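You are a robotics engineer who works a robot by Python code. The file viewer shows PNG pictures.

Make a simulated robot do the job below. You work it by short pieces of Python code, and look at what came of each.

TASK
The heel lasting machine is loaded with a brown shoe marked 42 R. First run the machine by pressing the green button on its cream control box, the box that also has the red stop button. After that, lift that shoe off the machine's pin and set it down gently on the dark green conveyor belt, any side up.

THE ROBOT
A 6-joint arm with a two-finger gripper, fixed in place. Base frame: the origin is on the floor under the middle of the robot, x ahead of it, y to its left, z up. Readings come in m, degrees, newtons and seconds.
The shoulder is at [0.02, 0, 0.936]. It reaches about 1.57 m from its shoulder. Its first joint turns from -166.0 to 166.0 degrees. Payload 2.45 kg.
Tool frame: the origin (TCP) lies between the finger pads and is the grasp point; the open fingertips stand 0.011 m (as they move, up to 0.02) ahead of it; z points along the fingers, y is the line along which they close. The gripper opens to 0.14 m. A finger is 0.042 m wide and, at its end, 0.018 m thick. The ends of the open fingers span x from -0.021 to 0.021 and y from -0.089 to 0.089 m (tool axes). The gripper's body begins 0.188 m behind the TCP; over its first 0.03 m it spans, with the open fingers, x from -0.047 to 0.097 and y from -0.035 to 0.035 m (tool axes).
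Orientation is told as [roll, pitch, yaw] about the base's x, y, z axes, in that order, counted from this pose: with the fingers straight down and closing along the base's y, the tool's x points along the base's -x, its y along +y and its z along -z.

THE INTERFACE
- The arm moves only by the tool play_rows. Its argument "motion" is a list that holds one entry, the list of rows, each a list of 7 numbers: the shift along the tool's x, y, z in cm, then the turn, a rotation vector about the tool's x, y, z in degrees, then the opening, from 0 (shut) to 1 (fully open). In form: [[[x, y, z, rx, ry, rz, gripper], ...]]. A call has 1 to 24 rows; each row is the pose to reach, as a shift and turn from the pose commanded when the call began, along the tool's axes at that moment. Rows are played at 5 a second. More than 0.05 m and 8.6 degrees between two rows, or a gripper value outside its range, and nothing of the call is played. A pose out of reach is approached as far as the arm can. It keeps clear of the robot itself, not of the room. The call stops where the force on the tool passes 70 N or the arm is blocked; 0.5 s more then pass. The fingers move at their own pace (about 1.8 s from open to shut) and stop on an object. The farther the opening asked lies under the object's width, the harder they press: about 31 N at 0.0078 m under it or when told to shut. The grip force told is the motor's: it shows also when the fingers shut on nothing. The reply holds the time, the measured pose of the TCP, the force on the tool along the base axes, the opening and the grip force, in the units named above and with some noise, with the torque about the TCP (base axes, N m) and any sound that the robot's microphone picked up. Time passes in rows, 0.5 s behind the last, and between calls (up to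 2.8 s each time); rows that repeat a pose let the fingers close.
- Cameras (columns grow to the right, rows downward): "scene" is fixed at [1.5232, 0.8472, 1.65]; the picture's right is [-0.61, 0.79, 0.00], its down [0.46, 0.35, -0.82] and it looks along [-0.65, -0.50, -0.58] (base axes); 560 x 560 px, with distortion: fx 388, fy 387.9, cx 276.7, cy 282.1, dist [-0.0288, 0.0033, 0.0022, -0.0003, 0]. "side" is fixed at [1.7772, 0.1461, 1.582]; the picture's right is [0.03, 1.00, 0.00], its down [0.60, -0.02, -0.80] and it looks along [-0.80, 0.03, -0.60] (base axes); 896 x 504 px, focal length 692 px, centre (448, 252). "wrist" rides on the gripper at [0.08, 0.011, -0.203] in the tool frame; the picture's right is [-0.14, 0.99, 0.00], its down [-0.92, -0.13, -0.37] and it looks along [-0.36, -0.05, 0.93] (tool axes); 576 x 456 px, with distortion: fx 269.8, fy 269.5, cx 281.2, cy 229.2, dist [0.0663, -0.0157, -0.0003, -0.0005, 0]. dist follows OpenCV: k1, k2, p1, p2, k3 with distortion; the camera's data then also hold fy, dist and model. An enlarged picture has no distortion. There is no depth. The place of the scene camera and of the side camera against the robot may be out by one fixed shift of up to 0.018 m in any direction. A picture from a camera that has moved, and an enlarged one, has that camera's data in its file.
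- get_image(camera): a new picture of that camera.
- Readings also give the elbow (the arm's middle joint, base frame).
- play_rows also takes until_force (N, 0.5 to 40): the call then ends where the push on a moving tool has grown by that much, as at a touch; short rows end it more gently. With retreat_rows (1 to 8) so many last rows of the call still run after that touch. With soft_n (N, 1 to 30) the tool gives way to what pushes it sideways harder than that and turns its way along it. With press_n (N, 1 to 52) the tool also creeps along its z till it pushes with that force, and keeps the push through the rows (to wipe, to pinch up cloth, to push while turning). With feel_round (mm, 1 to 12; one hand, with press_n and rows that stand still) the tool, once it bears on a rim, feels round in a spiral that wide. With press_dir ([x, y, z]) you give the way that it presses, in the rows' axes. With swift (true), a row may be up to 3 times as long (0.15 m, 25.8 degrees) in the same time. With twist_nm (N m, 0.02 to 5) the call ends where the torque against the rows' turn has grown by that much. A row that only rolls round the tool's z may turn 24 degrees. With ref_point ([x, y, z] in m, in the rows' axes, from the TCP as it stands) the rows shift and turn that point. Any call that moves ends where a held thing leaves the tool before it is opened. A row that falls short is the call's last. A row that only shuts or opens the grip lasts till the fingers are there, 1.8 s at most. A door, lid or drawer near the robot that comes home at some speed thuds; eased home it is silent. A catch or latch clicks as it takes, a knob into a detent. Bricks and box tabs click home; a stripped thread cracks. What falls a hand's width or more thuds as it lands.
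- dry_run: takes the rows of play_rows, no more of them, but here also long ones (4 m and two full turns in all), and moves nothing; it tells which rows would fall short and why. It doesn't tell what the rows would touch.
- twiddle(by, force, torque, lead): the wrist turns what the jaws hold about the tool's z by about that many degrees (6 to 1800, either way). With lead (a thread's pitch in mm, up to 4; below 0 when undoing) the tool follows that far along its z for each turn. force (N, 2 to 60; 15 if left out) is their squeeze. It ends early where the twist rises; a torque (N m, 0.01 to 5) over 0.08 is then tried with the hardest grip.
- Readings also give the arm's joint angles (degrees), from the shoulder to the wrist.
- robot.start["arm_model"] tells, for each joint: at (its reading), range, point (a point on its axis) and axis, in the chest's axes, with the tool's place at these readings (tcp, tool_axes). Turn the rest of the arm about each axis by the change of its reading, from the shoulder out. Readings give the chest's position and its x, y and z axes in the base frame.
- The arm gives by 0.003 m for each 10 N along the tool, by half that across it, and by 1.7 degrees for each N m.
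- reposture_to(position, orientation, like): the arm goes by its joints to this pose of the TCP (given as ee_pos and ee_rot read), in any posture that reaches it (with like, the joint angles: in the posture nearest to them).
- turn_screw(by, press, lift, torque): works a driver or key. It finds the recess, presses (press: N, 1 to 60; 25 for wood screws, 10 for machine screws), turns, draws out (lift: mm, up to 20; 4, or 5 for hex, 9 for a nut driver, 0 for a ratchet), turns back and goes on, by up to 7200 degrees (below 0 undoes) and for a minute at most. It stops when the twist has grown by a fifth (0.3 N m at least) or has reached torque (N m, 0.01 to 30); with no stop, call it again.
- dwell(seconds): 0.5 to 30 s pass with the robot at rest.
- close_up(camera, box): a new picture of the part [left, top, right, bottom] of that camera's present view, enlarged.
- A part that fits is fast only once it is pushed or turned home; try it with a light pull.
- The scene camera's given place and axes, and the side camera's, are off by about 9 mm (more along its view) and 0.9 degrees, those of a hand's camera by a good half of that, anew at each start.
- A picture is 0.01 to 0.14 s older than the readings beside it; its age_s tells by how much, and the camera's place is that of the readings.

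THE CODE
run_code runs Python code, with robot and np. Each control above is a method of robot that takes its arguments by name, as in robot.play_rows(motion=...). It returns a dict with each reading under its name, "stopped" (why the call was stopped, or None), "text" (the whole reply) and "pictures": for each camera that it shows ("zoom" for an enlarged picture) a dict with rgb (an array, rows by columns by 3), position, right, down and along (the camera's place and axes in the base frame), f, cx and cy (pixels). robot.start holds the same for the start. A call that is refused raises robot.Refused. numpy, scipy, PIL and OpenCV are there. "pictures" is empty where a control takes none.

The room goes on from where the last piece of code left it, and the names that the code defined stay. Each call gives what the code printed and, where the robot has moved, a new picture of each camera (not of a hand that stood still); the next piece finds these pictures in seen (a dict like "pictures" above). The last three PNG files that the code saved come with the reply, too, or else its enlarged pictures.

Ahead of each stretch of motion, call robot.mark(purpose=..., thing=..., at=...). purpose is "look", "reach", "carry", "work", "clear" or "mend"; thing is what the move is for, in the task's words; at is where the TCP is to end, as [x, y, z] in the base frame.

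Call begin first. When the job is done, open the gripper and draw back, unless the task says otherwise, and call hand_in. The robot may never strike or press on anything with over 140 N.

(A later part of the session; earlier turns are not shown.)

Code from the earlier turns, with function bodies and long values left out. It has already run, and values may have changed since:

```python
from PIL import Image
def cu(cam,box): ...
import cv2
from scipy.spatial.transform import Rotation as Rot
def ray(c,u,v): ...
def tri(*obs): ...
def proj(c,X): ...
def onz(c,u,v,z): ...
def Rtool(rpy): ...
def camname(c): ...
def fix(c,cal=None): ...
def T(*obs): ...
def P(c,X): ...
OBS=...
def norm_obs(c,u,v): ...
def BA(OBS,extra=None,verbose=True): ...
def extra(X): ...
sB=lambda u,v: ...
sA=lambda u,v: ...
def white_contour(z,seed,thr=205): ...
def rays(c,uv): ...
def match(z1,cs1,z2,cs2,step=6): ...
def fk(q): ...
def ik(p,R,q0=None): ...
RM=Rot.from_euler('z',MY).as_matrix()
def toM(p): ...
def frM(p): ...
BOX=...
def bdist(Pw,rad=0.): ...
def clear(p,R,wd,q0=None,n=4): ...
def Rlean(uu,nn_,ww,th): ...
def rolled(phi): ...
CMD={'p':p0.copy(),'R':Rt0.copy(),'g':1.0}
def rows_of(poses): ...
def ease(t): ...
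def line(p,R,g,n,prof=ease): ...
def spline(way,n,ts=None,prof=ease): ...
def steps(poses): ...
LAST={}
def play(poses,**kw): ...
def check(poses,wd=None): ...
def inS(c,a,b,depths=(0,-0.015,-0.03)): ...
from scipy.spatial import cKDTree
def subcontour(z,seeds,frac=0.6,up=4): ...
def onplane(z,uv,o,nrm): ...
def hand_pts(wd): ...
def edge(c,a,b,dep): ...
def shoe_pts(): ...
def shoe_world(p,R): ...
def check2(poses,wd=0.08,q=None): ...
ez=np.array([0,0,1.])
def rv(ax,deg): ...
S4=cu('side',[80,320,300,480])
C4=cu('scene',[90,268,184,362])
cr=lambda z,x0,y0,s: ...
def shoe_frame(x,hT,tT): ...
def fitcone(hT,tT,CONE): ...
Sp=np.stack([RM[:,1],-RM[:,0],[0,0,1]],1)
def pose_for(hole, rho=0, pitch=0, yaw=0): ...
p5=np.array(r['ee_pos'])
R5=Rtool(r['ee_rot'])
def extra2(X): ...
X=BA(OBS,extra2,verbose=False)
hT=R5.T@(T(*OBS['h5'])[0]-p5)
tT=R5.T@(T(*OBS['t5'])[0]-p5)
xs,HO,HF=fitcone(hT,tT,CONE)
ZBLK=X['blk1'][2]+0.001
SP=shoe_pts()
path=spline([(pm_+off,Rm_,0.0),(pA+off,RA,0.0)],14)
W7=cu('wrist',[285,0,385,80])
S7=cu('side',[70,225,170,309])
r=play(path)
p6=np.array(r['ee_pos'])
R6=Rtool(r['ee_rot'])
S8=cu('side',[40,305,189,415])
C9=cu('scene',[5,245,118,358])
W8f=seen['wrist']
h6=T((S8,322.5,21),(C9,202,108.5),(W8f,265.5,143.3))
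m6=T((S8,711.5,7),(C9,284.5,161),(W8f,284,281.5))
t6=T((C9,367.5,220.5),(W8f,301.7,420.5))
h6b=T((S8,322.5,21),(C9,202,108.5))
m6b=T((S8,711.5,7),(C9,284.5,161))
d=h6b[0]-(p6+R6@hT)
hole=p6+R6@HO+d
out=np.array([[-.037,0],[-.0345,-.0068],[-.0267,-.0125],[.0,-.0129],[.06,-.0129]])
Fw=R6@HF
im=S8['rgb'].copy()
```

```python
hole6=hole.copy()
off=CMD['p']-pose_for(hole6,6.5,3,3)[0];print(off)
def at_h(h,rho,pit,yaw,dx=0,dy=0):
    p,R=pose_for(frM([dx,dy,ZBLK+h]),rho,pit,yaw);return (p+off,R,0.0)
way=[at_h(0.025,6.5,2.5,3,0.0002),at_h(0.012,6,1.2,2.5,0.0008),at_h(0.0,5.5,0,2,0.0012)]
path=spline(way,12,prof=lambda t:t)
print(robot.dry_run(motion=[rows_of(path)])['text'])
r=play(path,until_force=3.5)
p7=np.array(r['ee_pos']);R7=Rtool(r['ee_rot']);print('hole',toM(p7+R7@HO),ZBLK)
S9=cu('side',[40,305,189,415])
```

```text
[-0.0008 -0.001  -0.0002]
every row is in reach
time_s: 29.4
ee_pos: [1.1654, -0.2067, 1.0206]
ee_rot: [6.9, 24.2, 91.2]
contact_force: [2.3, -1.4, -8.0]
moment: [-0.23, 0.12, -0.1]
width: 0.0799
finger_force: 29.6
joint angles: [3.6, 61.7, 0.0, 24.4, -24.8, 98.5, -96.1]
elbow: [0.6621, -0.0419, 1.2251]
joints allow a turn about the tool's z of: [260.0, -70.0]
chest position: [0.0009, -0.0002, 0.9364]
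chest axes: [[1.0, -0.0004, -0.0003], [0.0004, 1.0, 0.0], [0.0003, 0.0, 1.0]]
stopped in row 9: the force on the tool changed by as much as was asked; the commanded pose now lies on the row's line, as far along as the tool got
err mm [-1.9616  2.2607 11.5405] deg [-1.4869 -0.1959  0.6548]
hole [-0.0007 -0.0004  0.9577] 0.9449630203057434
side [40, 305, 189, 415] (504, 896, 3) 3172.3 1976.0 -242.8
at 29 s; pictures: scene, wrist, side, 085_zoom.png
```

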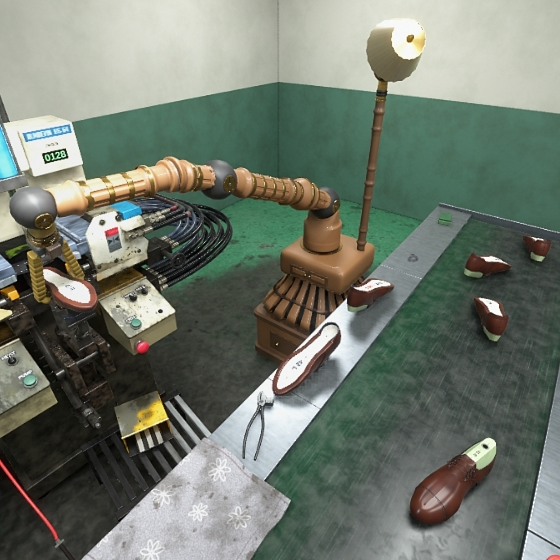

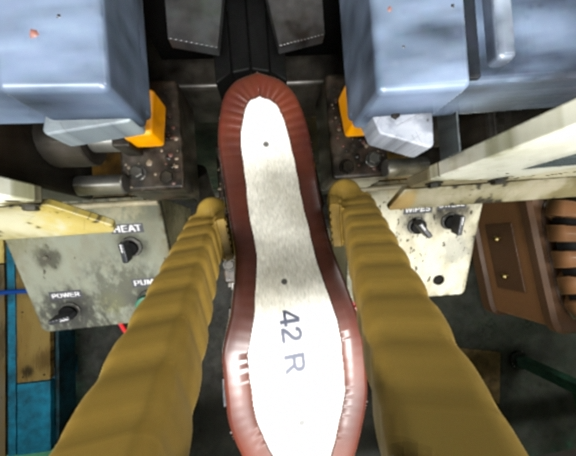

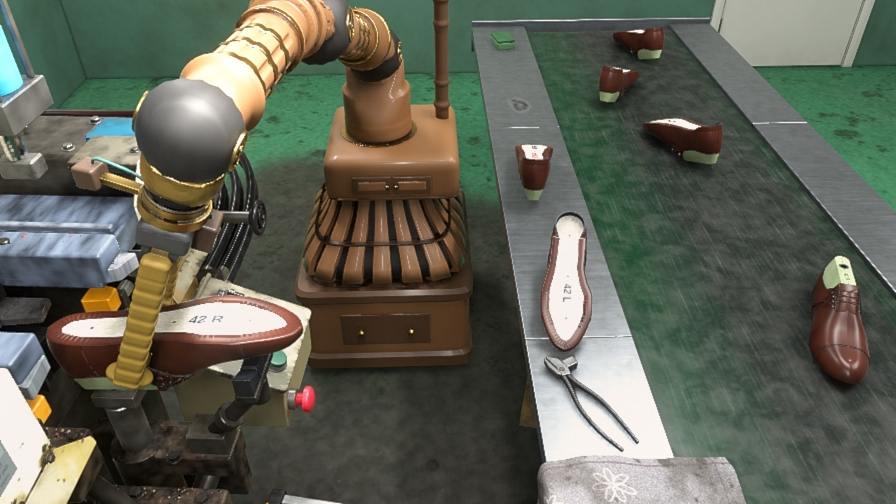

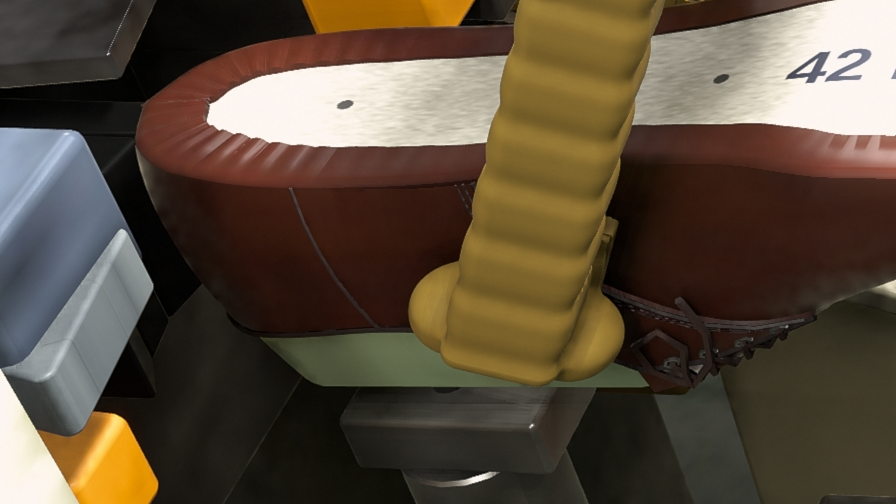

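```python
hole7=p7+R7@HO
off=np.zeros(3)
w_=[at_h(0.009,6.2,0.0,1.2,-0.0002,-0.0003),at_h(0.0,6,-0.7,0.8,0.0003,-0.0003)]
for p,R,g in w_: print(np.linalg.norm(p-0.32*R[:,2]-[0.02,0,0.936]))
path=spline(w_,6,prof=lambda t:t)
print(robot.dry_run(motion=[rows_of(path)])['text'])
r=play(path,until_force=5)
p7=np.array(r['ee_pos']);R7=Rtool(r['ee_rot']);print('hole',toM(p7+R7@HO),ZBLK)
S9=cu('side',[40,305,189,415])
C10=cu('scene',[5,245,118,358])
```

```text
1.2441057830351092
1.2449231579395135
every row is in reach
time_s: 30.1
ee_pos: [1.1653, -0.2069, 1.0203]
ee_rot: [6.6, 24.0, 91.1]
contact_force: [-0.2, -1.9, -8.6]
moment: [-0.28, 0.03, 0.03]
width: 0.0799
finger_force: 29.3
joint angles: [3.7, 61.5, 0.0, 24.8, -24.6, 98.1, -96.0]
elbow: [0.6554, -0.0415, 1.2303]
joints allow a turn about the tool's z of: [260.0, -70.0]
chest position: [0.0009, -0.0002, 0.9364]
chest axes: [[1.0, -0.0004, -0.0002], [0.0004, 1.0, 0.0], [0.0002, 0.0, 1.0]]
stopped in row 1: the force on the tool changed by as much as was asked; the commanded pose now lies on the row's line, as far along as the tool got
err mm [-2.4839  1.8567 10.4829] deg [-1.9619  0.0807  1.8677]
hole [-0.0005 -0.0004  0.9573] 0.9449630203057434
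side [40, 305, 189, 415] (504, 896, 3) 3172.3 1976.0 -242.8
scene [5, 245, 118, 358] (560, 560, 3) 1870.9 1328.2 187.5
at 30 s; pictures: scene, wrist, side, 089_zoom.png, 090_zoom.png
```

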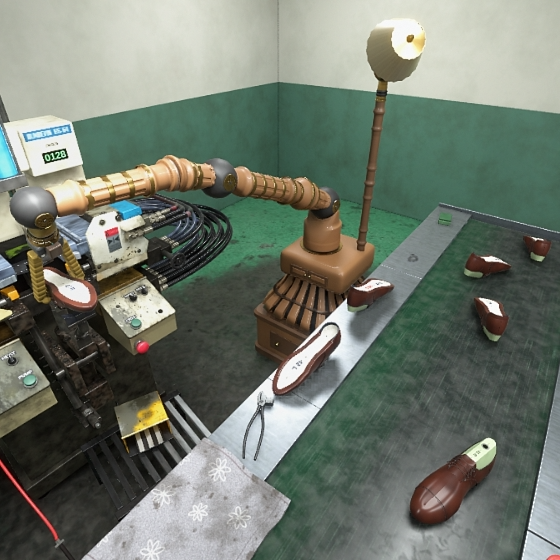

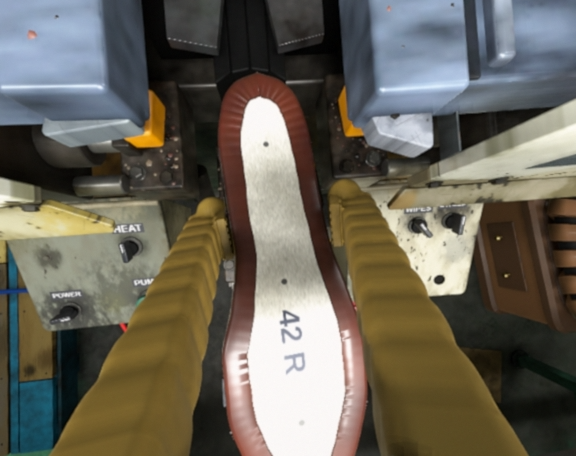

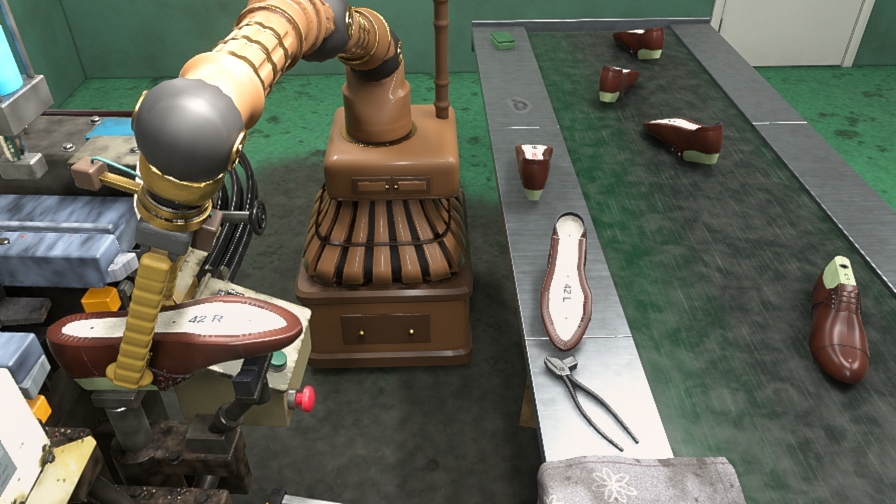

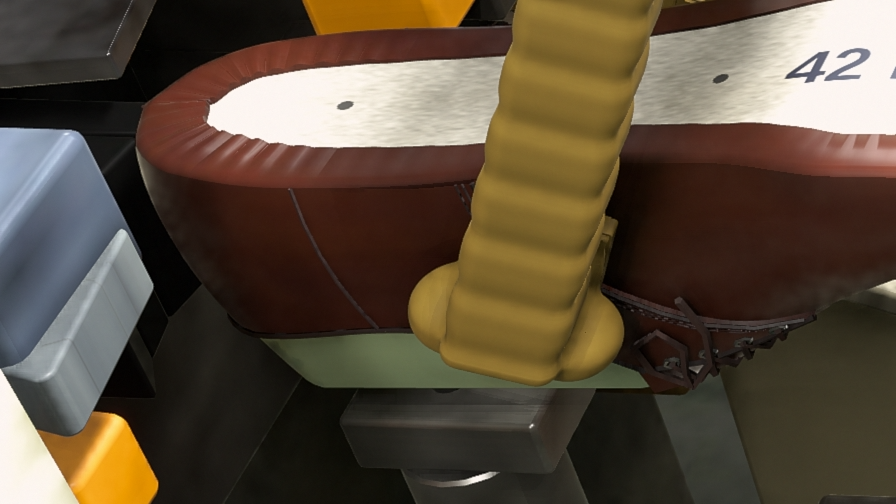

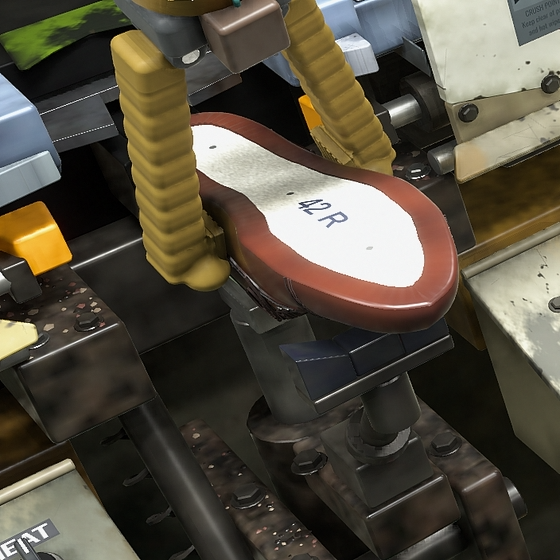

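```python
W9f=seen['wrist']
h7=T((S9,345.5,105),(C10,212.5,147));m7=T((S9,721,78),(C10,290,194));t7=T((C10,369,247),(W9f,301.7,422.5))
print(h7,m7,t7)
mT=R5.T@(T(*OBS['m5'])[0]-p5)
print('diff',(h7[0]-(p7+R7@hT))*1000,(m7[0]-(p7+R7@mT))*1000,(t7[0]-(p7+R7@tT))*1000)
hole=p7+R7@HO+(h7[0]-(p7+R7@hT));print('hole',toM(hole))
Fw=R7@HF;print(P(S9,hole+out@Fw[:,:2].T).round(0))
print('frame',np.degrees(Rot.from_matrix(Sp.T@Fw).as_euler('ZYX')))
im=S9['rgb'].copy()
for q in P(S9,hole+out@Fw[:,:2].T): cv2.circle(im,(int(round(q[0])),int(round(q[1]))),1,(255,0,0),-1)
Image.fromarray(im).crop((240,300,700,490)).resize((1380,570),Image.BICUBIC).save('ov.png')
```

```text
(array([ 1.1692, -0.2631,  1.0404]), array([0., 0.])) (array([ 1.1717, -0.1639,  1.0485]), array([0.0002, 0.0002])) (array([ 1.1739, -0.0736,  1.0519]), array([0.0006, 0.0006]))
diff [ 1.9975  0.6476 -1.4402] [2.2366 0.5885 0.7259] [1.9804 0.6349 3.8361]
hole [0.0014 0.0004 0.9558]
[[301. 354.]
 [299. 371.]
 [319. 385.]
 [418. 388.]
 [641. 391.]]
frame [ 2.6678  1.2634 -6.0175]
at 30 s; pictures: ov.png
```

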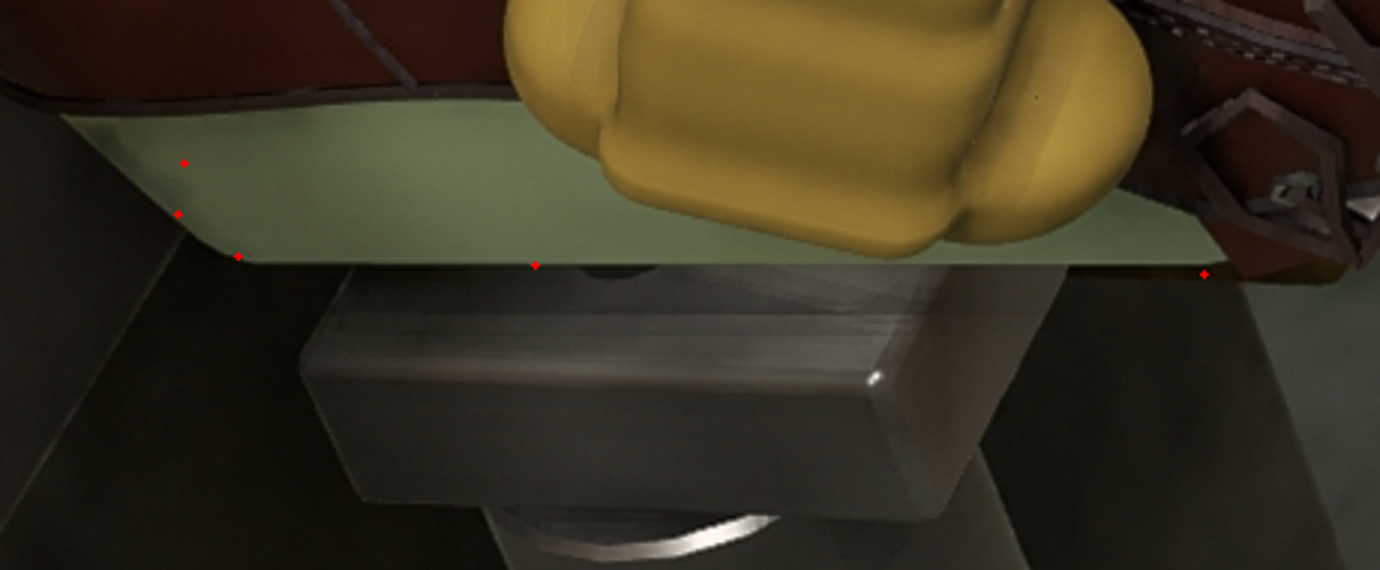

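```python
hT=R7.T@(h7[0]-p7);tT=R7.T@(t7[0]-p7)
HO,HF=shoe_frame(xs,hT,tT);print('hole',toM(p7+R7@HO),np.degrees(Rot.from_matrix(Sp.T@R7@HF).as_euler('ZYX')))
off=CMD['p']-p7
w_=[at_h(0.009,6.0,-0.8,1.0,0.001,0.0012),at_h(0.001,6,-1.2,-0.3,0.0012,0.0005)]
for p,R,g in w_: print(np.linalg.norm(p-0.32*R[:,2]-[0.02,0,0.936]))
path=spline(w_,7,prof=lambda t:t)
print(robot.dry_run(motion=[rows_of(path)])['text'])
r=play(path,until_force=10)
p8=np.array(r['ee_pos']);R8=Rtool(r['ee_rot']);print('hole',toM(p8+R8@HO),ZBLK)
S10=cu('side',[40,305,189,415])
C11=cu('scene',[5,245,118,358])
```

```text
hole [0.0013 0.0028 0.9559] [ 2.6723 -0.3274 -6.0161]
1.244786385256182
1.246811223035768
every row is in reach
time_s: 31.8
ee_pos: [1.1684, -0.2104, 1.0144]
ee_rot: [6.7, 22.6, 87.7]
contact_force: [3.0, -0.5, -5.5]
moment: [-0.2, 0.0, 0.07]
width: 0.0799
finger_force: 29.1
joint angles: [4.2, 64.9, 0.0, 17.7, -23.4, 102.7, -94.9]
elbow: [0.6719, -0.0507, 1.1873]
joints allow a turn about the tool's z of: [270.0, -70.0]
chest position: [0.0009, -0.0002, 0.9364]
chest axes: [[1.0, -0.0004, -0.0003], [0.0004, 1.0, 0.0], [0.0003, 0.0, 1.0]]
err mm [ 0.7573 -0.8586  3.293 ] deg [ 0.5319  0.1029 -0.4664]
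hole [0.0014 0.0002 0.9488] 0.9449630203057434
side [40, 305, 189, 415] (504, 896, 3) 3172.3 1976.0 -242.8
scene [5, 245, 118, 358] (560, 560, 3) 1870.9 1328.2 187.5
at 32 s; pictures: scene, wrist, side, 094_zoom.png, 095_zoom.png
```

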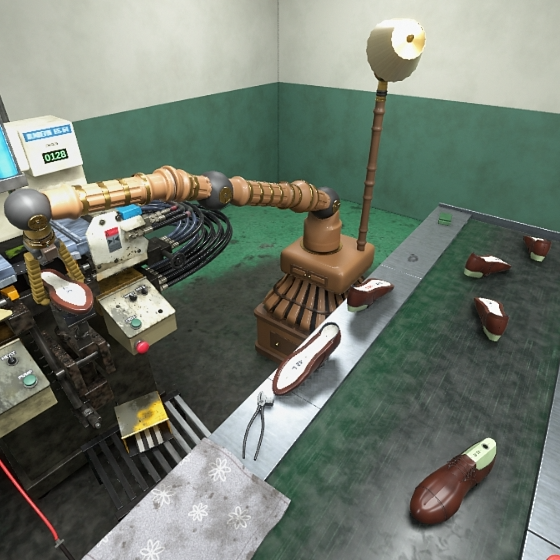

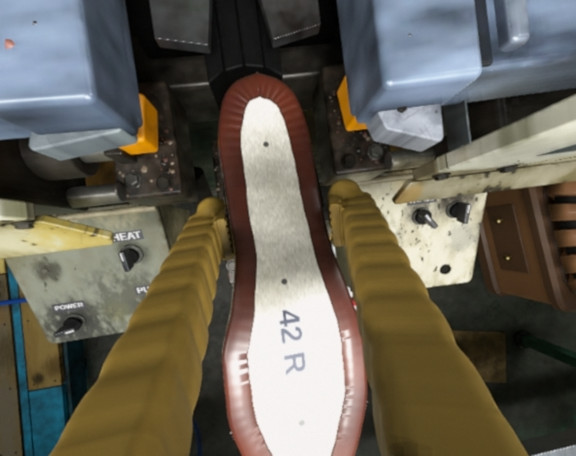

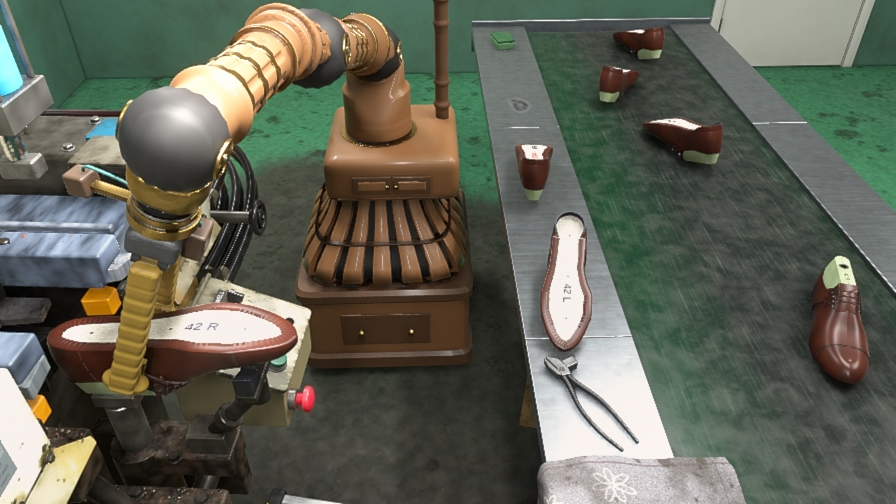

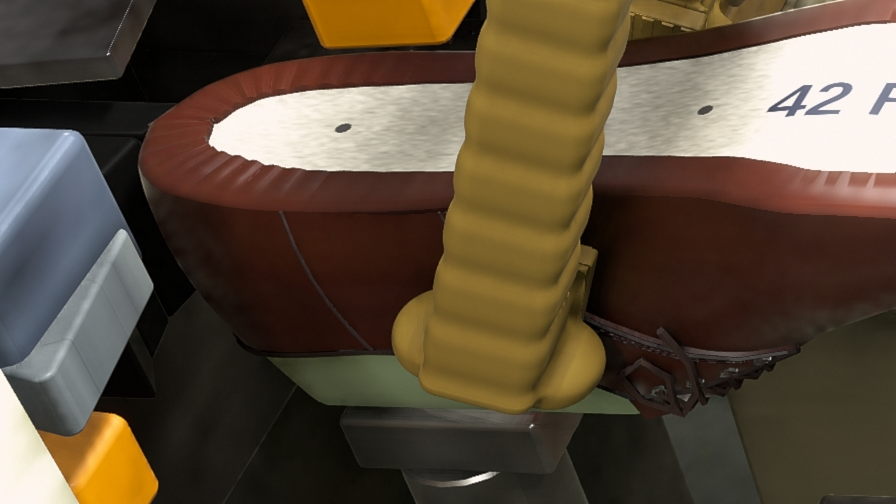

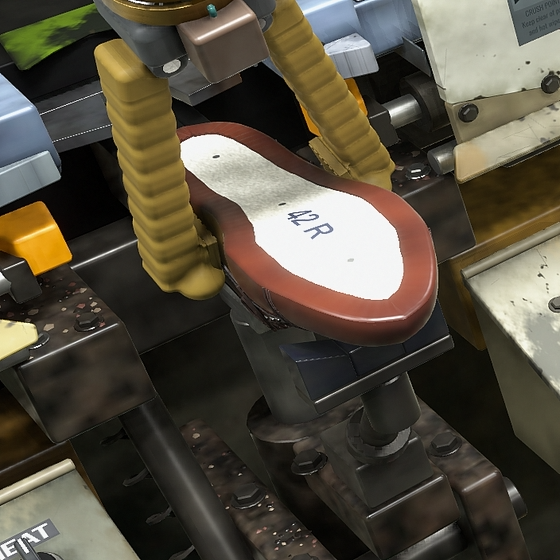

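```python
robot.mark(purpose='clear',thing='brown shoe 42 R on the pin',at=[1.15,-0.16,1.10])
r=play([(CMD['p'],CMD['R'],0.108/0.14)])
S11=cu('side',[40,295,310,447])
C12=cu('scene',[5,245,118,358])
```

```text
time_s: 32.7
ee_pos: [1.1686, -0.2095, 1.0123]
ee_rot: [6.7, 22.9, 87.8]
contact_force: [-0.1, 0.2, 0.5]
mean force: [1.57, 0.15, -0.79]
moment: [-0.01, -0.02, -0.01]
width: 0.1075
finger_force: 0.0
joint angles: [4.2, 64.4, 0.0, 18.9, -23.4, 102.0, -94.6]
elbow: [0.6692, -0.0487, 1.1951]
joints allow a turn about the tool's z of: [270.0, -70.0]
chest position: [0.0009, -0.0002, 0.9364]
chest axes: [[1.0, -0.0004, -0.0002], [0.0004, 1.0, 0.0], [0.0002, 0.0, 1.0]]
err mm [0.9573 0.0414 1.193 ] deg [ 0.232   0.1139 -0.3667]
side [40, 295, 310, 447] (504, 896, 3) 2295.7 1353.2 -142.6
scene [5, 245, 118, 358] (560, 560, 3) 1870.9 1328.2 187.5
at 33 s; pictures: scene, wrist, side, 098_zoom.png, 099_zoom.png
```

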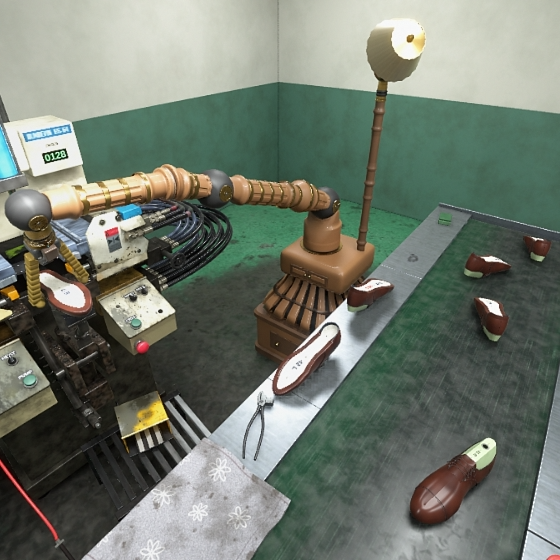

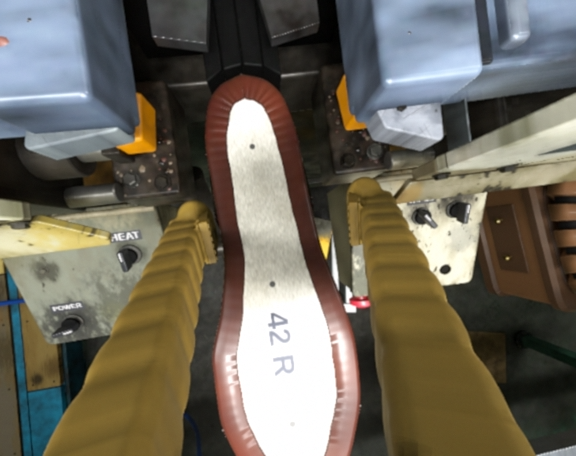

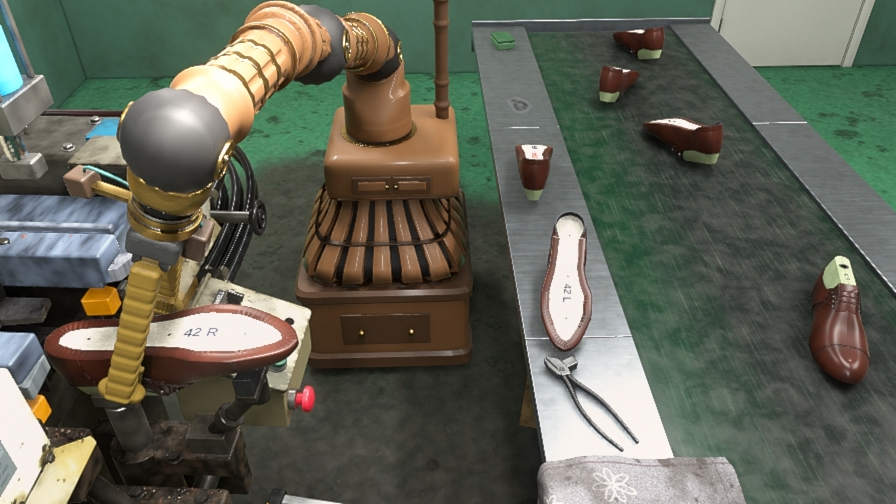

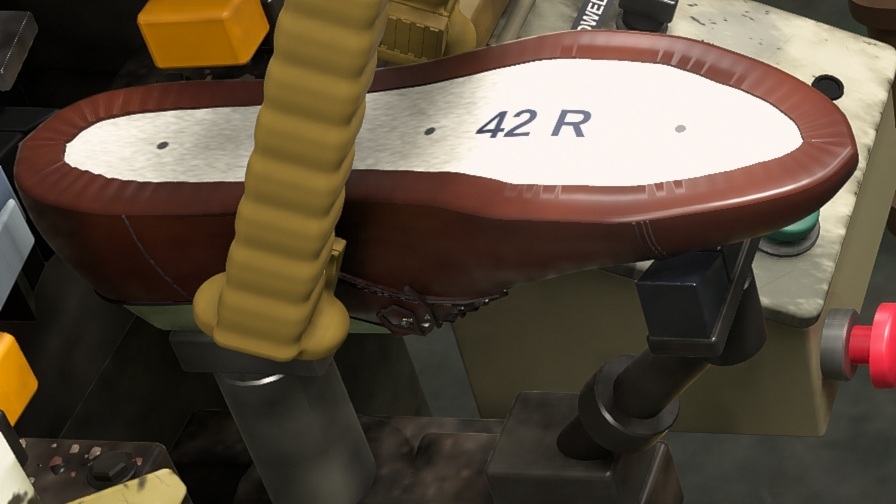

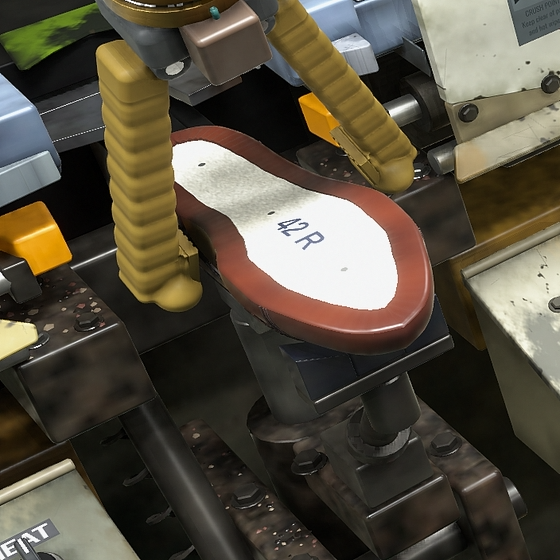

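```python
hS=T((S11,162.5,145.5),(C12,201.5,164));mS=T((S11,430,131),(C12,271.5,213));tS=T((S11,680.5,128.5),(C12,344.5,269))
for a in(hS,mS,tS): print(toM(a[0]),a[1]*1000)
print('block',ZBLK,'sole over block',hS[0][2]-ZBLK)
gb=T((S4,726,116),(C4,276,324));print('green',gb,X['green'])
print('ring',T((S4,722,141),(C4,274,338)))
def seated_pts(h,t):
    uu=(t-h)/np.linalg.norm(t-h);n_=np.cross(ez,uu);n_/=np.linalg.norm(n_);return SP@np.stack([uu,n_,np.cross(uu,n_)],1).T+h
SEAT=seated_pts(hS[0],tS[0])
def inner_pts(wd):
    p=[]
    for h in np.linspace(-0.016,0.1,16):
        y=wd/2-(0.3-(0.14-wd)/2/0.18)*h+(0.004 if h>0.033 else 0)
        for s in(1,-1):
            for x in np.linspace(-.026 if h<0.012 else -0.021,.026 if h<0.012 else 0.021,7): p+= [(x,s*y,-h),(x,s*(y+0.02),-h)]
    return np.array(p)
def check3(poses,shoe=None):
    q=LAST['r']['joint angles'];tr=cKDTree(SEAT if shoe is None else shoe)
    for p,R,g in poses:
        c,q=clear(p,R,g*0.14,q,n=2);d=tr.query(inner_pts(g*0.14)@R.T+p)[0].min()
        print(p.round(3),round(g,2),c,'shoe',round(d*1000),q.round(0)[[1,3,4,5,6]])
    print('steps',steps(poses))
BN=RM@np.array([0,np.sin(np.radians(22)),np.cos(np.radians(22))])
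GB=gb[0]
Rb=Rlean(RM[:,1],-RM[:,0],ez,22)
g0=0.108/0.14
w1=(CMD['p']+RM@np.array([0.004,0.014,0.03]),rv(RM[:,1],-4)@CMD['R'],g0)
w2=(CMD['p']+RM@np.array([0.0,0.035,0.075]),rv(RM[:,1],-9)@CMD['R'],g0)
w3=(np.array([1.10,-0.125,1.10]),rv(RM[:,1],-3)@Rb,0.55)
w4=(GB+BN*0.15,Rb,0.1)
w5=(GB+BN*0.05,Rb,0.0)
path=spline([w1,w2,w3,w4,w5],24,ts=[0,0.13,0.3,0.52,0.8,1.0],prof=lambda t:0.3*t+0.7*ease(t))
check3(path);print(robot.dry_run(motion=[rows_of(path)])['text'])
```

```text
[ 0.0009 -0.0055  1.0307] [0.1565 0.1565]
[-0.0011  0.0936  1.0398] [0.0189 0.0189]
[-0.0027  0.1838  1.0433] [0.0756 0.0756]
block 0.9449630203057434 sole over block 0.08574301046415334
green (array([ 1.0265, -0.0968,  0.8402]), array([0.0001, 0.0001])) [ 1.0263 -0.0977  0.8384]
ring (array([ 1.0285, -0.1009,  0.8272]), array([0.0015, 0.0015]))
[ 1.169 -0.208  1.015] 0.77 [('foot', 19), ('ytabF', 25)] shoe 3 [ 63.  22. -24. 100. -94.]
[ 1.17  -0.206  1.02 ] 0.77 [('foot', 21), ('tabN', 27)] shoe 2 [ 63.  22. -24.  99. -93.]
[ 1.171 -0.203  1.026] 0.77 [('foot', 19), ('tabN', 26)] shoe 2 [ 62.  23. -24.  99. -93.]
[ 1.172 -0.199  1.034] 0.77 [('foot', 20), ('tabN', 26)] shoe 5 [ 61.  24. -23.  97. -92.]
[ 1.173 -0.195  1.044] 0.77 [('foot', 24), ('tabN', 25)] shoe 7 [ 60.  26. -23.  96. -91.]
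[ 1.172 -0.19   1.057] 0.77 [('tabN', 25), ('foot', 29)] shoe 8 [ 58.  28. -23.  94. -90.]
[ 1.172 -0.184  1.072] 0.77 [('housing', 29), ('tabN', 30)] shoe 12 [ 56.  30. -23.  92. -89.]
[ 1.171 -0.177  1.084] 0.77 [('housing', 30), ('tabN', 37)] shoe 21 [ 55.  32. -23.  91. -88.]
[ 1.167 -0.169  1.09 ] 0.76 [('housing', 36), ('tabN', 46)] shoe 25 [ 54.  33. -23.  91. -88.]
[ 1.151 -0.157  1.094] 0.72 [('housing', 44), ('plateF', 57)] shoe 29 [ 51.  38. -23.  89. -86.]
[ 1.128 -0.144  1.098] 0.65 [('housing', 60), ('plateF', 67)] shoe 33 [ 48.  45. -23.  86. -85.]
[ 1.106 -0.13   1.1  ] 0.58 [('Vw2', 79), ('plateF', 80)] shoe 34 [ 45.  50. -22.  84. -83.]
[ 1.089 -0.114  1.096] 0.5 [('Vw2', 71), ('V', 81)] shoe 30 [ 43.  54. -22.  82. -82.]
[ 1.072 -0.093  1.079] 0.4 [('Vw2', 55), ('V', 64)] shoe 23 [ 42.  59. -22.  80. -80.]
[ 1.055 -0.072  1.052] 0.3 [('Vw2', 54), ('V', 59)] shoe 45 [ 41.  63. -22.  78. -77.]
[ 1.042 -0.054  1.022] 0.2 [('Vw2', 68), ('V', 70)] shoe 69 [ 40.  67. -22.  76. -76.]
[ 1.033 -0.043  0.995] 0.13 [('Vw2', 77), ('V', 78)] shoe 82 [ 41.  70. -23.  74. -74.]
[ 1.031 -0.041  0.972] 0.09 [('Vw2', 81), ('V', 82)] shoe 88 [ 41.  71. -23.  73. -73.]
[ 1.03  -0.044  0.953] 0.06 [('Vw2', 83), ('V', 83)] shoe 90 [ 42.  72. -23.  71. -73.]
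[ 1.029 -0.049  0.935] 0.03 [('Vw2', 84), ('V', 84)] shoe 90 [ 42.  74. -23.  70. -72.]
[ 1.028 -0.057  0.919] 0.02 [('Vw2', 83), ('V', 83)] shoe 89 [ 42.  74. -24.  68. -72.]
[ 1.028 -0.065  0.905] 0.01 [('Vw2', 81), ('V', 82)] shoe 90 [ 43.  75. -24.  67. -72.]
[ 1.028 -0.072  0.894] 0.0 [('Vw2', 80), ('V', 81)] shoe 91 [ 43.  76. -24.  66. -72.]
[ 1.028 -0.078  0.887] 0.0 [('Vw2', 79), ('V', 79)] shoe 92 [ 43.  76. -24.  65. -72.]
steps (np.float64(0.038105832654417006), np.float64(1.7312705849685681))
every row is in reach
at 33 s; pictures: scene, wrist, side
```

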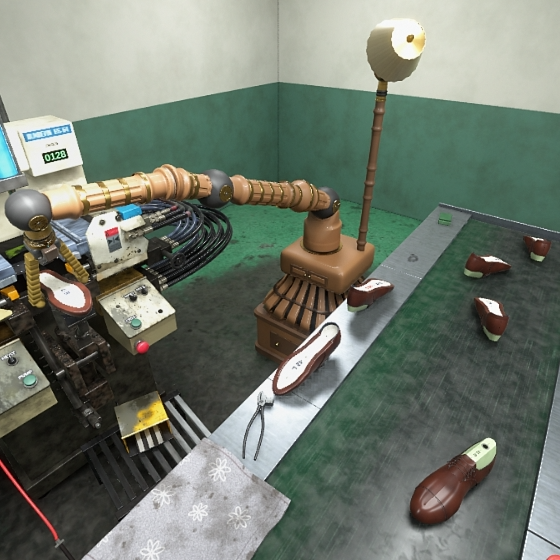

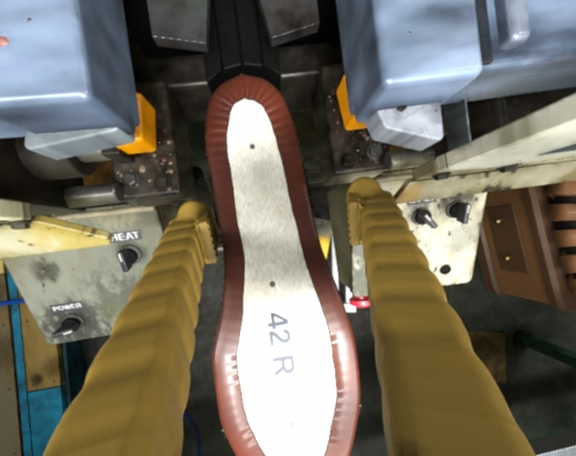

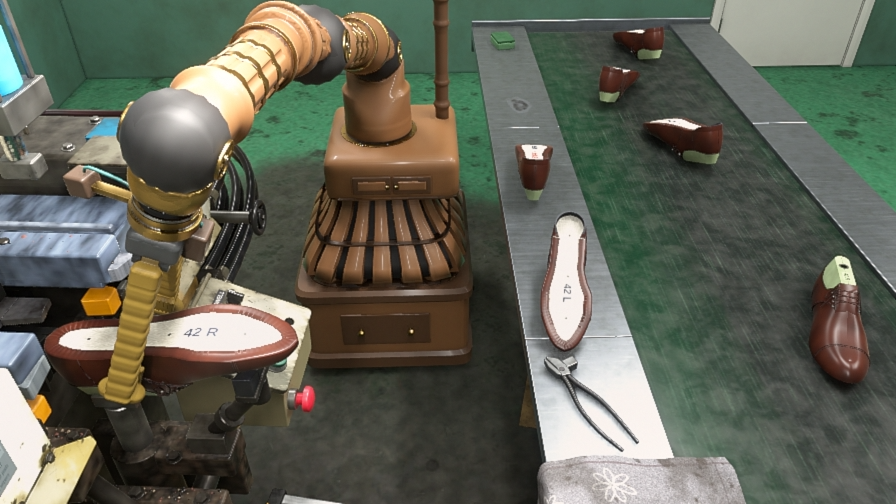

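```python
g1=0.118/0.14
w1=(CMD['p']+RM@np.array([0.007,0.012,0.026]),rv(RM[:,1],-4.5)@CMD['R'],g1)
w2=(CMD['p']+RM@np.array([0.002,0.035,0.075]),rv(RM[:,1],-9)@CMD['R'],g1)
w3=(np.array([1.095,-0.128,1.098]),rv(RM[:,1],-3)@Rb,0.55)
w4=(GB+BN*0.15+np.array([0.003,-0.03,0.012]),Rb,0.08)
w5=(GB+BN*0.042,Rb,0.0)
path=spline([w1,w2,w3,w4,w5],24,ts=[0,0.13,0.3,0.53,0.78,1.0],prof=lambda t:0.3*t+0.7*ease(t))
check3(path[:6]+path[11:18]);print(steps(path))
d=robot.dry_run(motion=[rows_of(path)])['text'];print(d)
assert 'every row is in reach' in d
robot.mark(purpose='reach',thing='green button on the cream control box',at=[float(a) for a in GB+BN*0.018])
r=play(path)
p9=np.array(r['ee_pos']);R9=Rtool(r['ee_rot'])
S12=cu('side',[220,310,340,420])
C13=cu('scene',[90,268,184,362])
W10=cu('wrist',[220,160,340,260])
```

```text
[ 1.169 -0.208  1.014] 0.78 [('foot', 19), ('ytabF', 24)] shoe 4 [ 63.  22. -24. 100. -94.]
[ 1.171 -0.207  1.018] 0.8 [('foot', 20), ('ytabF', 26)] shoe 5 [ 63.  22. -24.  99. -93.]
[ 1.173 -0.204  1.023] 0.82 [('foot', 19), ('tabN', 26)] shoe 7 [ 62.  23. -23.  98. -93.]
[ 1.175 -0.201  1.031] 0.84 [('foot', 19), ('tabN', 25)] shoe 10 [ 61.  25. -23.  97. -92.]
[ 1.176 -0.197  1.04 ] 0.84 [('foot', 22), ('tabN', 25)] shoe 12 [ 60.  27. -23.  95. -91.]
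[ 1.175 -0.192  1.054] 0.84 [('tabN', 23), ('foot', 27)] shoe 15 [ 58.  28. -23.  93. -90.]
[ 1.105 -0.135  1.098] 0.6 [('plateF', 75), ('housing', 79)] shoe 33 [ 45.  51. -22.  84. -83.]
[ 1.087 -0.122  1.096] 0.51 [('Vw2', 73), ('V', 83)] shoe 30 [ 43.  55. -22.  82. -82.]
[ 1.07  -0.106  1.08 ] 0.39 [('Vw2', 58), ('V', 67)] shoe 24 [ 41.  59. -22.  80. -80.]
[ 1.054 -0.09   1.053] 0.26 [('Vw2', 56), ('V', 61)] shoe 46 [ 41.  63. -22.  78. -78.]
[ 1.042 -0.077  1.024] 0.16 [('Vw2', 67), ('V', 70)] shoe 68 [ 40.  67. -23.  76. -77.]
[ 1.035 -0.071  0.997] 0.09 [('Vw2', 75), ('V', 76)] shoe 77 [ 41.  69. -23.  74. -76.]
[ 1.032 -0.071  0.974] 0.06 [('Vw2', 79), ('V', 79)] shoe 80 [ 41.  71. -23.  72. -75.]
steps (np.float64(0.10077225632156506), np.float64(2.9593108855412376))
(np.float64(0.03475817962987137), np.float64(1.5304851594309872))
every row is in reach
time_s: 37.9
ee_pos: [1.0309, -0.0775, 0.8825]
ee_rot: [0.3, 21.9, 85.2]
contact_force: [0.2, 1.0, 0.2]
moment: [0.0, 0.01, -0.01]
width: 0.0
finger_force: 29.0
joint angles: [-2.3, 43.8, 0.0, 75.5, -23.9, 65.8, -71.9]
elbow: [0.537, 0.0232, 1.4067]
joints allow a turn about the tool's z of: [240.0, -100.0]
chest position: [0.0008, -0.0002, 0.9364]
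chest axes: [[1.0, -0.0004, -0.0001], [0.0004, 1.0, 0.0], [0.0001, 0.0, 1.0]]
err mm [3.0882 3.6072 3.3462] deg [ 0.1225  0.2691 -0.3121]
side [220, 310, 340, 420] (504, 896, 3) 3172.3 1217.7 -265.7
scene [90, 268, 184, 362] (560, 560, 3) 2286.3 1107.1 86.0
wrist [220, 160, 340, 260] (454, 576, 3) 1228.9 293.3 314.1
at 38 s; pictures: scene, wrist, side, 105_zoom.png, 106_zoom.png, 107_zoom.png
```

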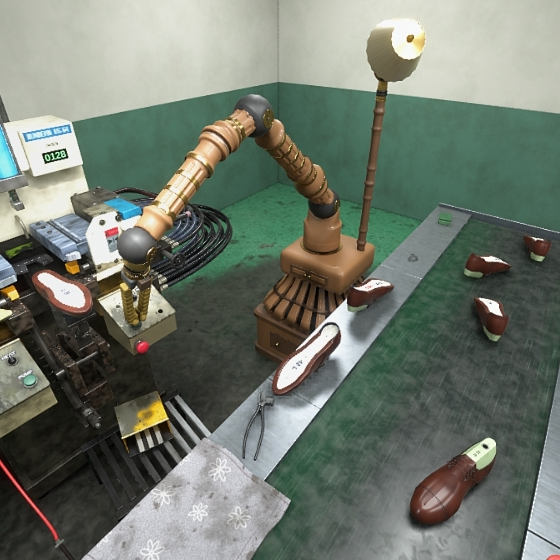

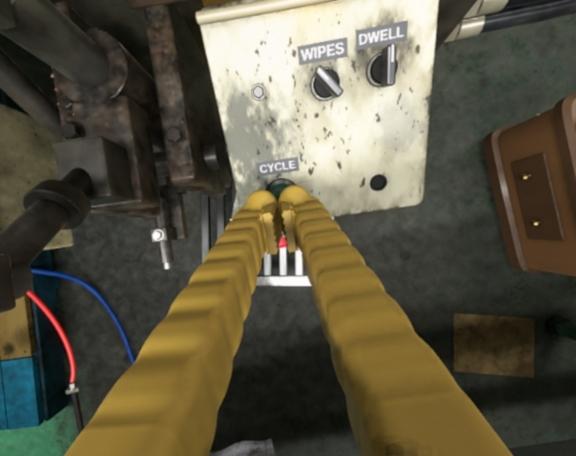

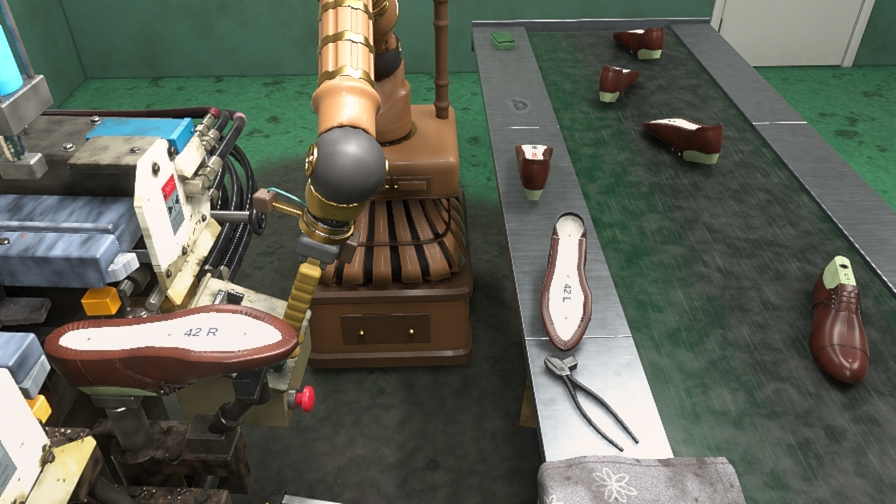

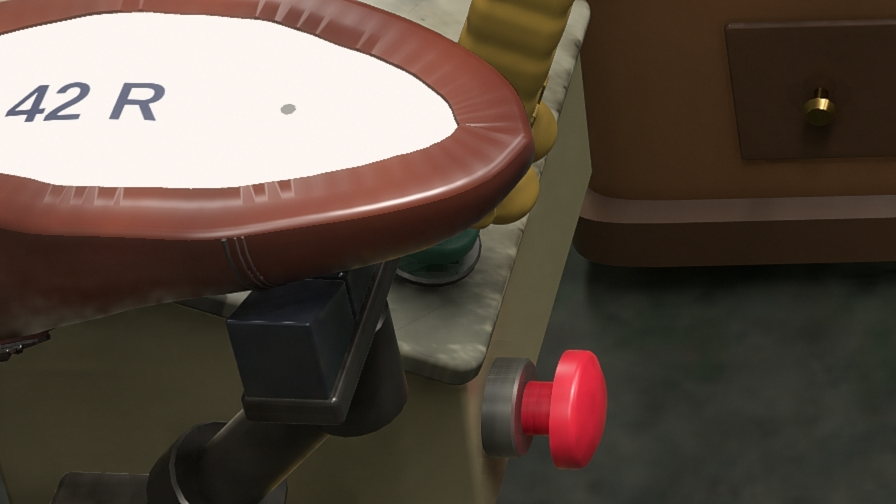

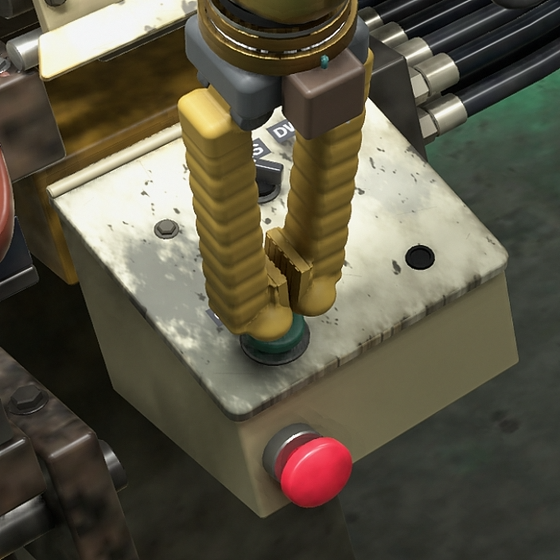

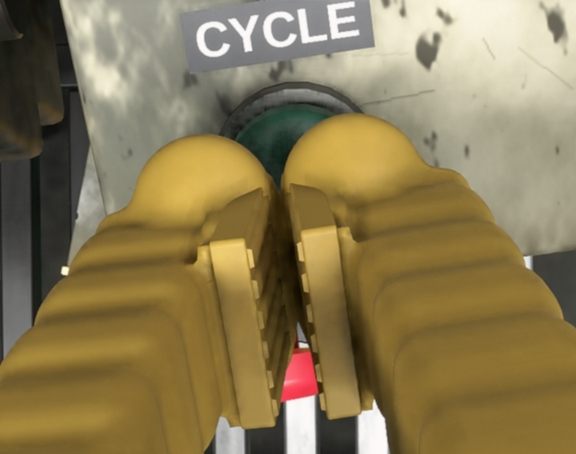

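```python
CMD.update(p=p9.copy(),R=R9.copy(),g=0.0)
tgt=(GB+X['green'])/2
print('offset in tool',R9.T@(tgt-p9)*1000)
hs=[0.041,0.036,0.031,0.027,0.024,0.022,0.020,0.018,0.016,0.014,0.012,0.010,0.008]
lat=(p9-tgt)-BN*((p9-tgt)@BN)
poses=[(tgt+BN*h+lat*max(0,1-(i+1)/3),R9,0.0) for i,h in enumerate(hs)]
poses+=[(tgt+BN*h,R9,0.0) for h in(0.016,0.035,0.06,0.08,0.09)]
robot.mark(purpose='work',thing='green button on the cream control box',at=[float(a) for a in tgt+BN*0.014])
r=play(poses,until_force=14,retreat_rows=5)
C14=cu('scene',[0,110,200,370])
```

```text
offset in tool [ 2.5105  2.5597 47.59  ]
time_s: 42.4
ee_pos: [1.0264, -0.0594, 0.9319]
ee_rot: [0.3, 21.8, 85.2]
contact_force: [1.0, 0.5, 0.2]
moment: [-0.04, -0.01, -0.03]
width: 0.0
finger_force: 29.2
joint angles: [-3.3, 41.9, 0.0, 73.8, -23.1, 69.4, -72.6]
elbow: [0.5212, 0.0313, 1.4234]
joints allow a turn about the tool's z of: [240.0, -100.0]
a touch in row 12; it went on from row 14
chest position: [0.0008, -0.0002, 0.9364]
chest axes: [[1.0, -0.0004, -0.0001], [0.0004, 1.0, 0.0], [0.0001, 0.0, 1.0]]
heard: click
err mm [-2.7251  4.2631  9.1598] deg [ 0.0996 -0.0084  0.    ]
scene [0, 110, 200, 370] (560, 560, 3) 819.4 622.3 372.6
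at 42 s; pictures: scene, wrist, side, 110_zoom.png
```

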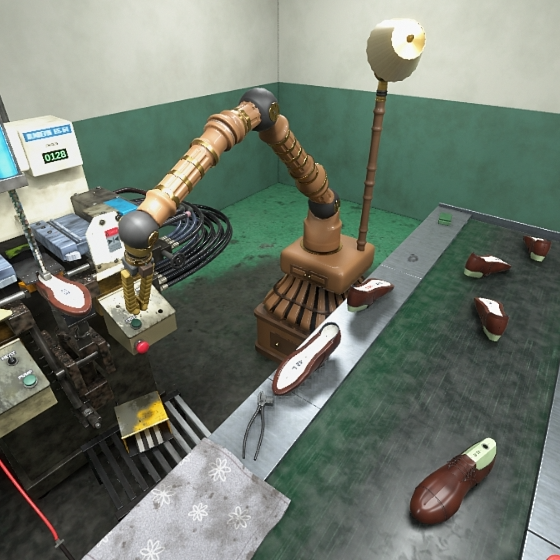

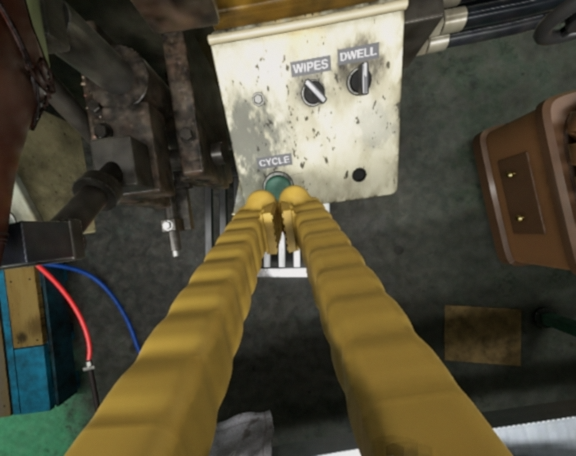

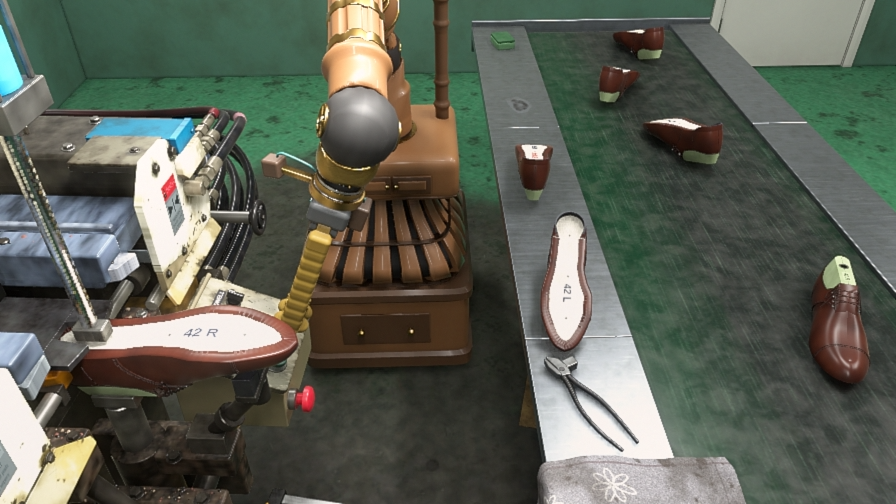

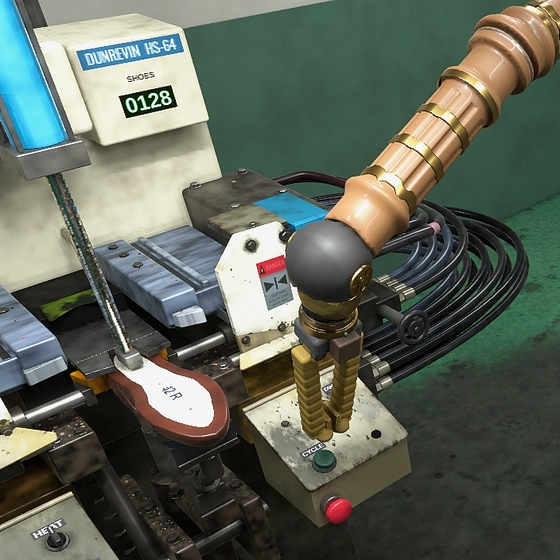

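```python
r=robot.dwell(seconds=4);print(r['text']);LAST['r']=r
C15=cu('scene',[0,110,200,370])
```

```text
time_s: 46.5
ee_pos: [1.0264, -0.0594, 0.9317]
ee_rot: [0.3, 21.8, 85.2]
contact_force: [-0.8, -1.0, -0.2]
mean force: [-0.01, 0.06, -0.12]
moment: [-0.01, 0.0, 0.0]
width: 0.0
finger_force: 29.2
joint angles: [-3.3, 42.0, 0.0, 73.8, -23.1, 69.4, -72.6]
elbow: [0.5212, 0.0313, 1.4234]
chest position: [0.0008, -0.0002, 0.9364]
chest axes: [[1.0, -0.0004, -0.0001], [0.0004, 1.0, 0.0], [0.0001, 0.0, 1.0]]
scene [0, 110, 200, 370] (560, 560, 3) 819.4 622.3 372.6
at 46 s; pictures: scene, wrist, side, 113_zoom.png
```

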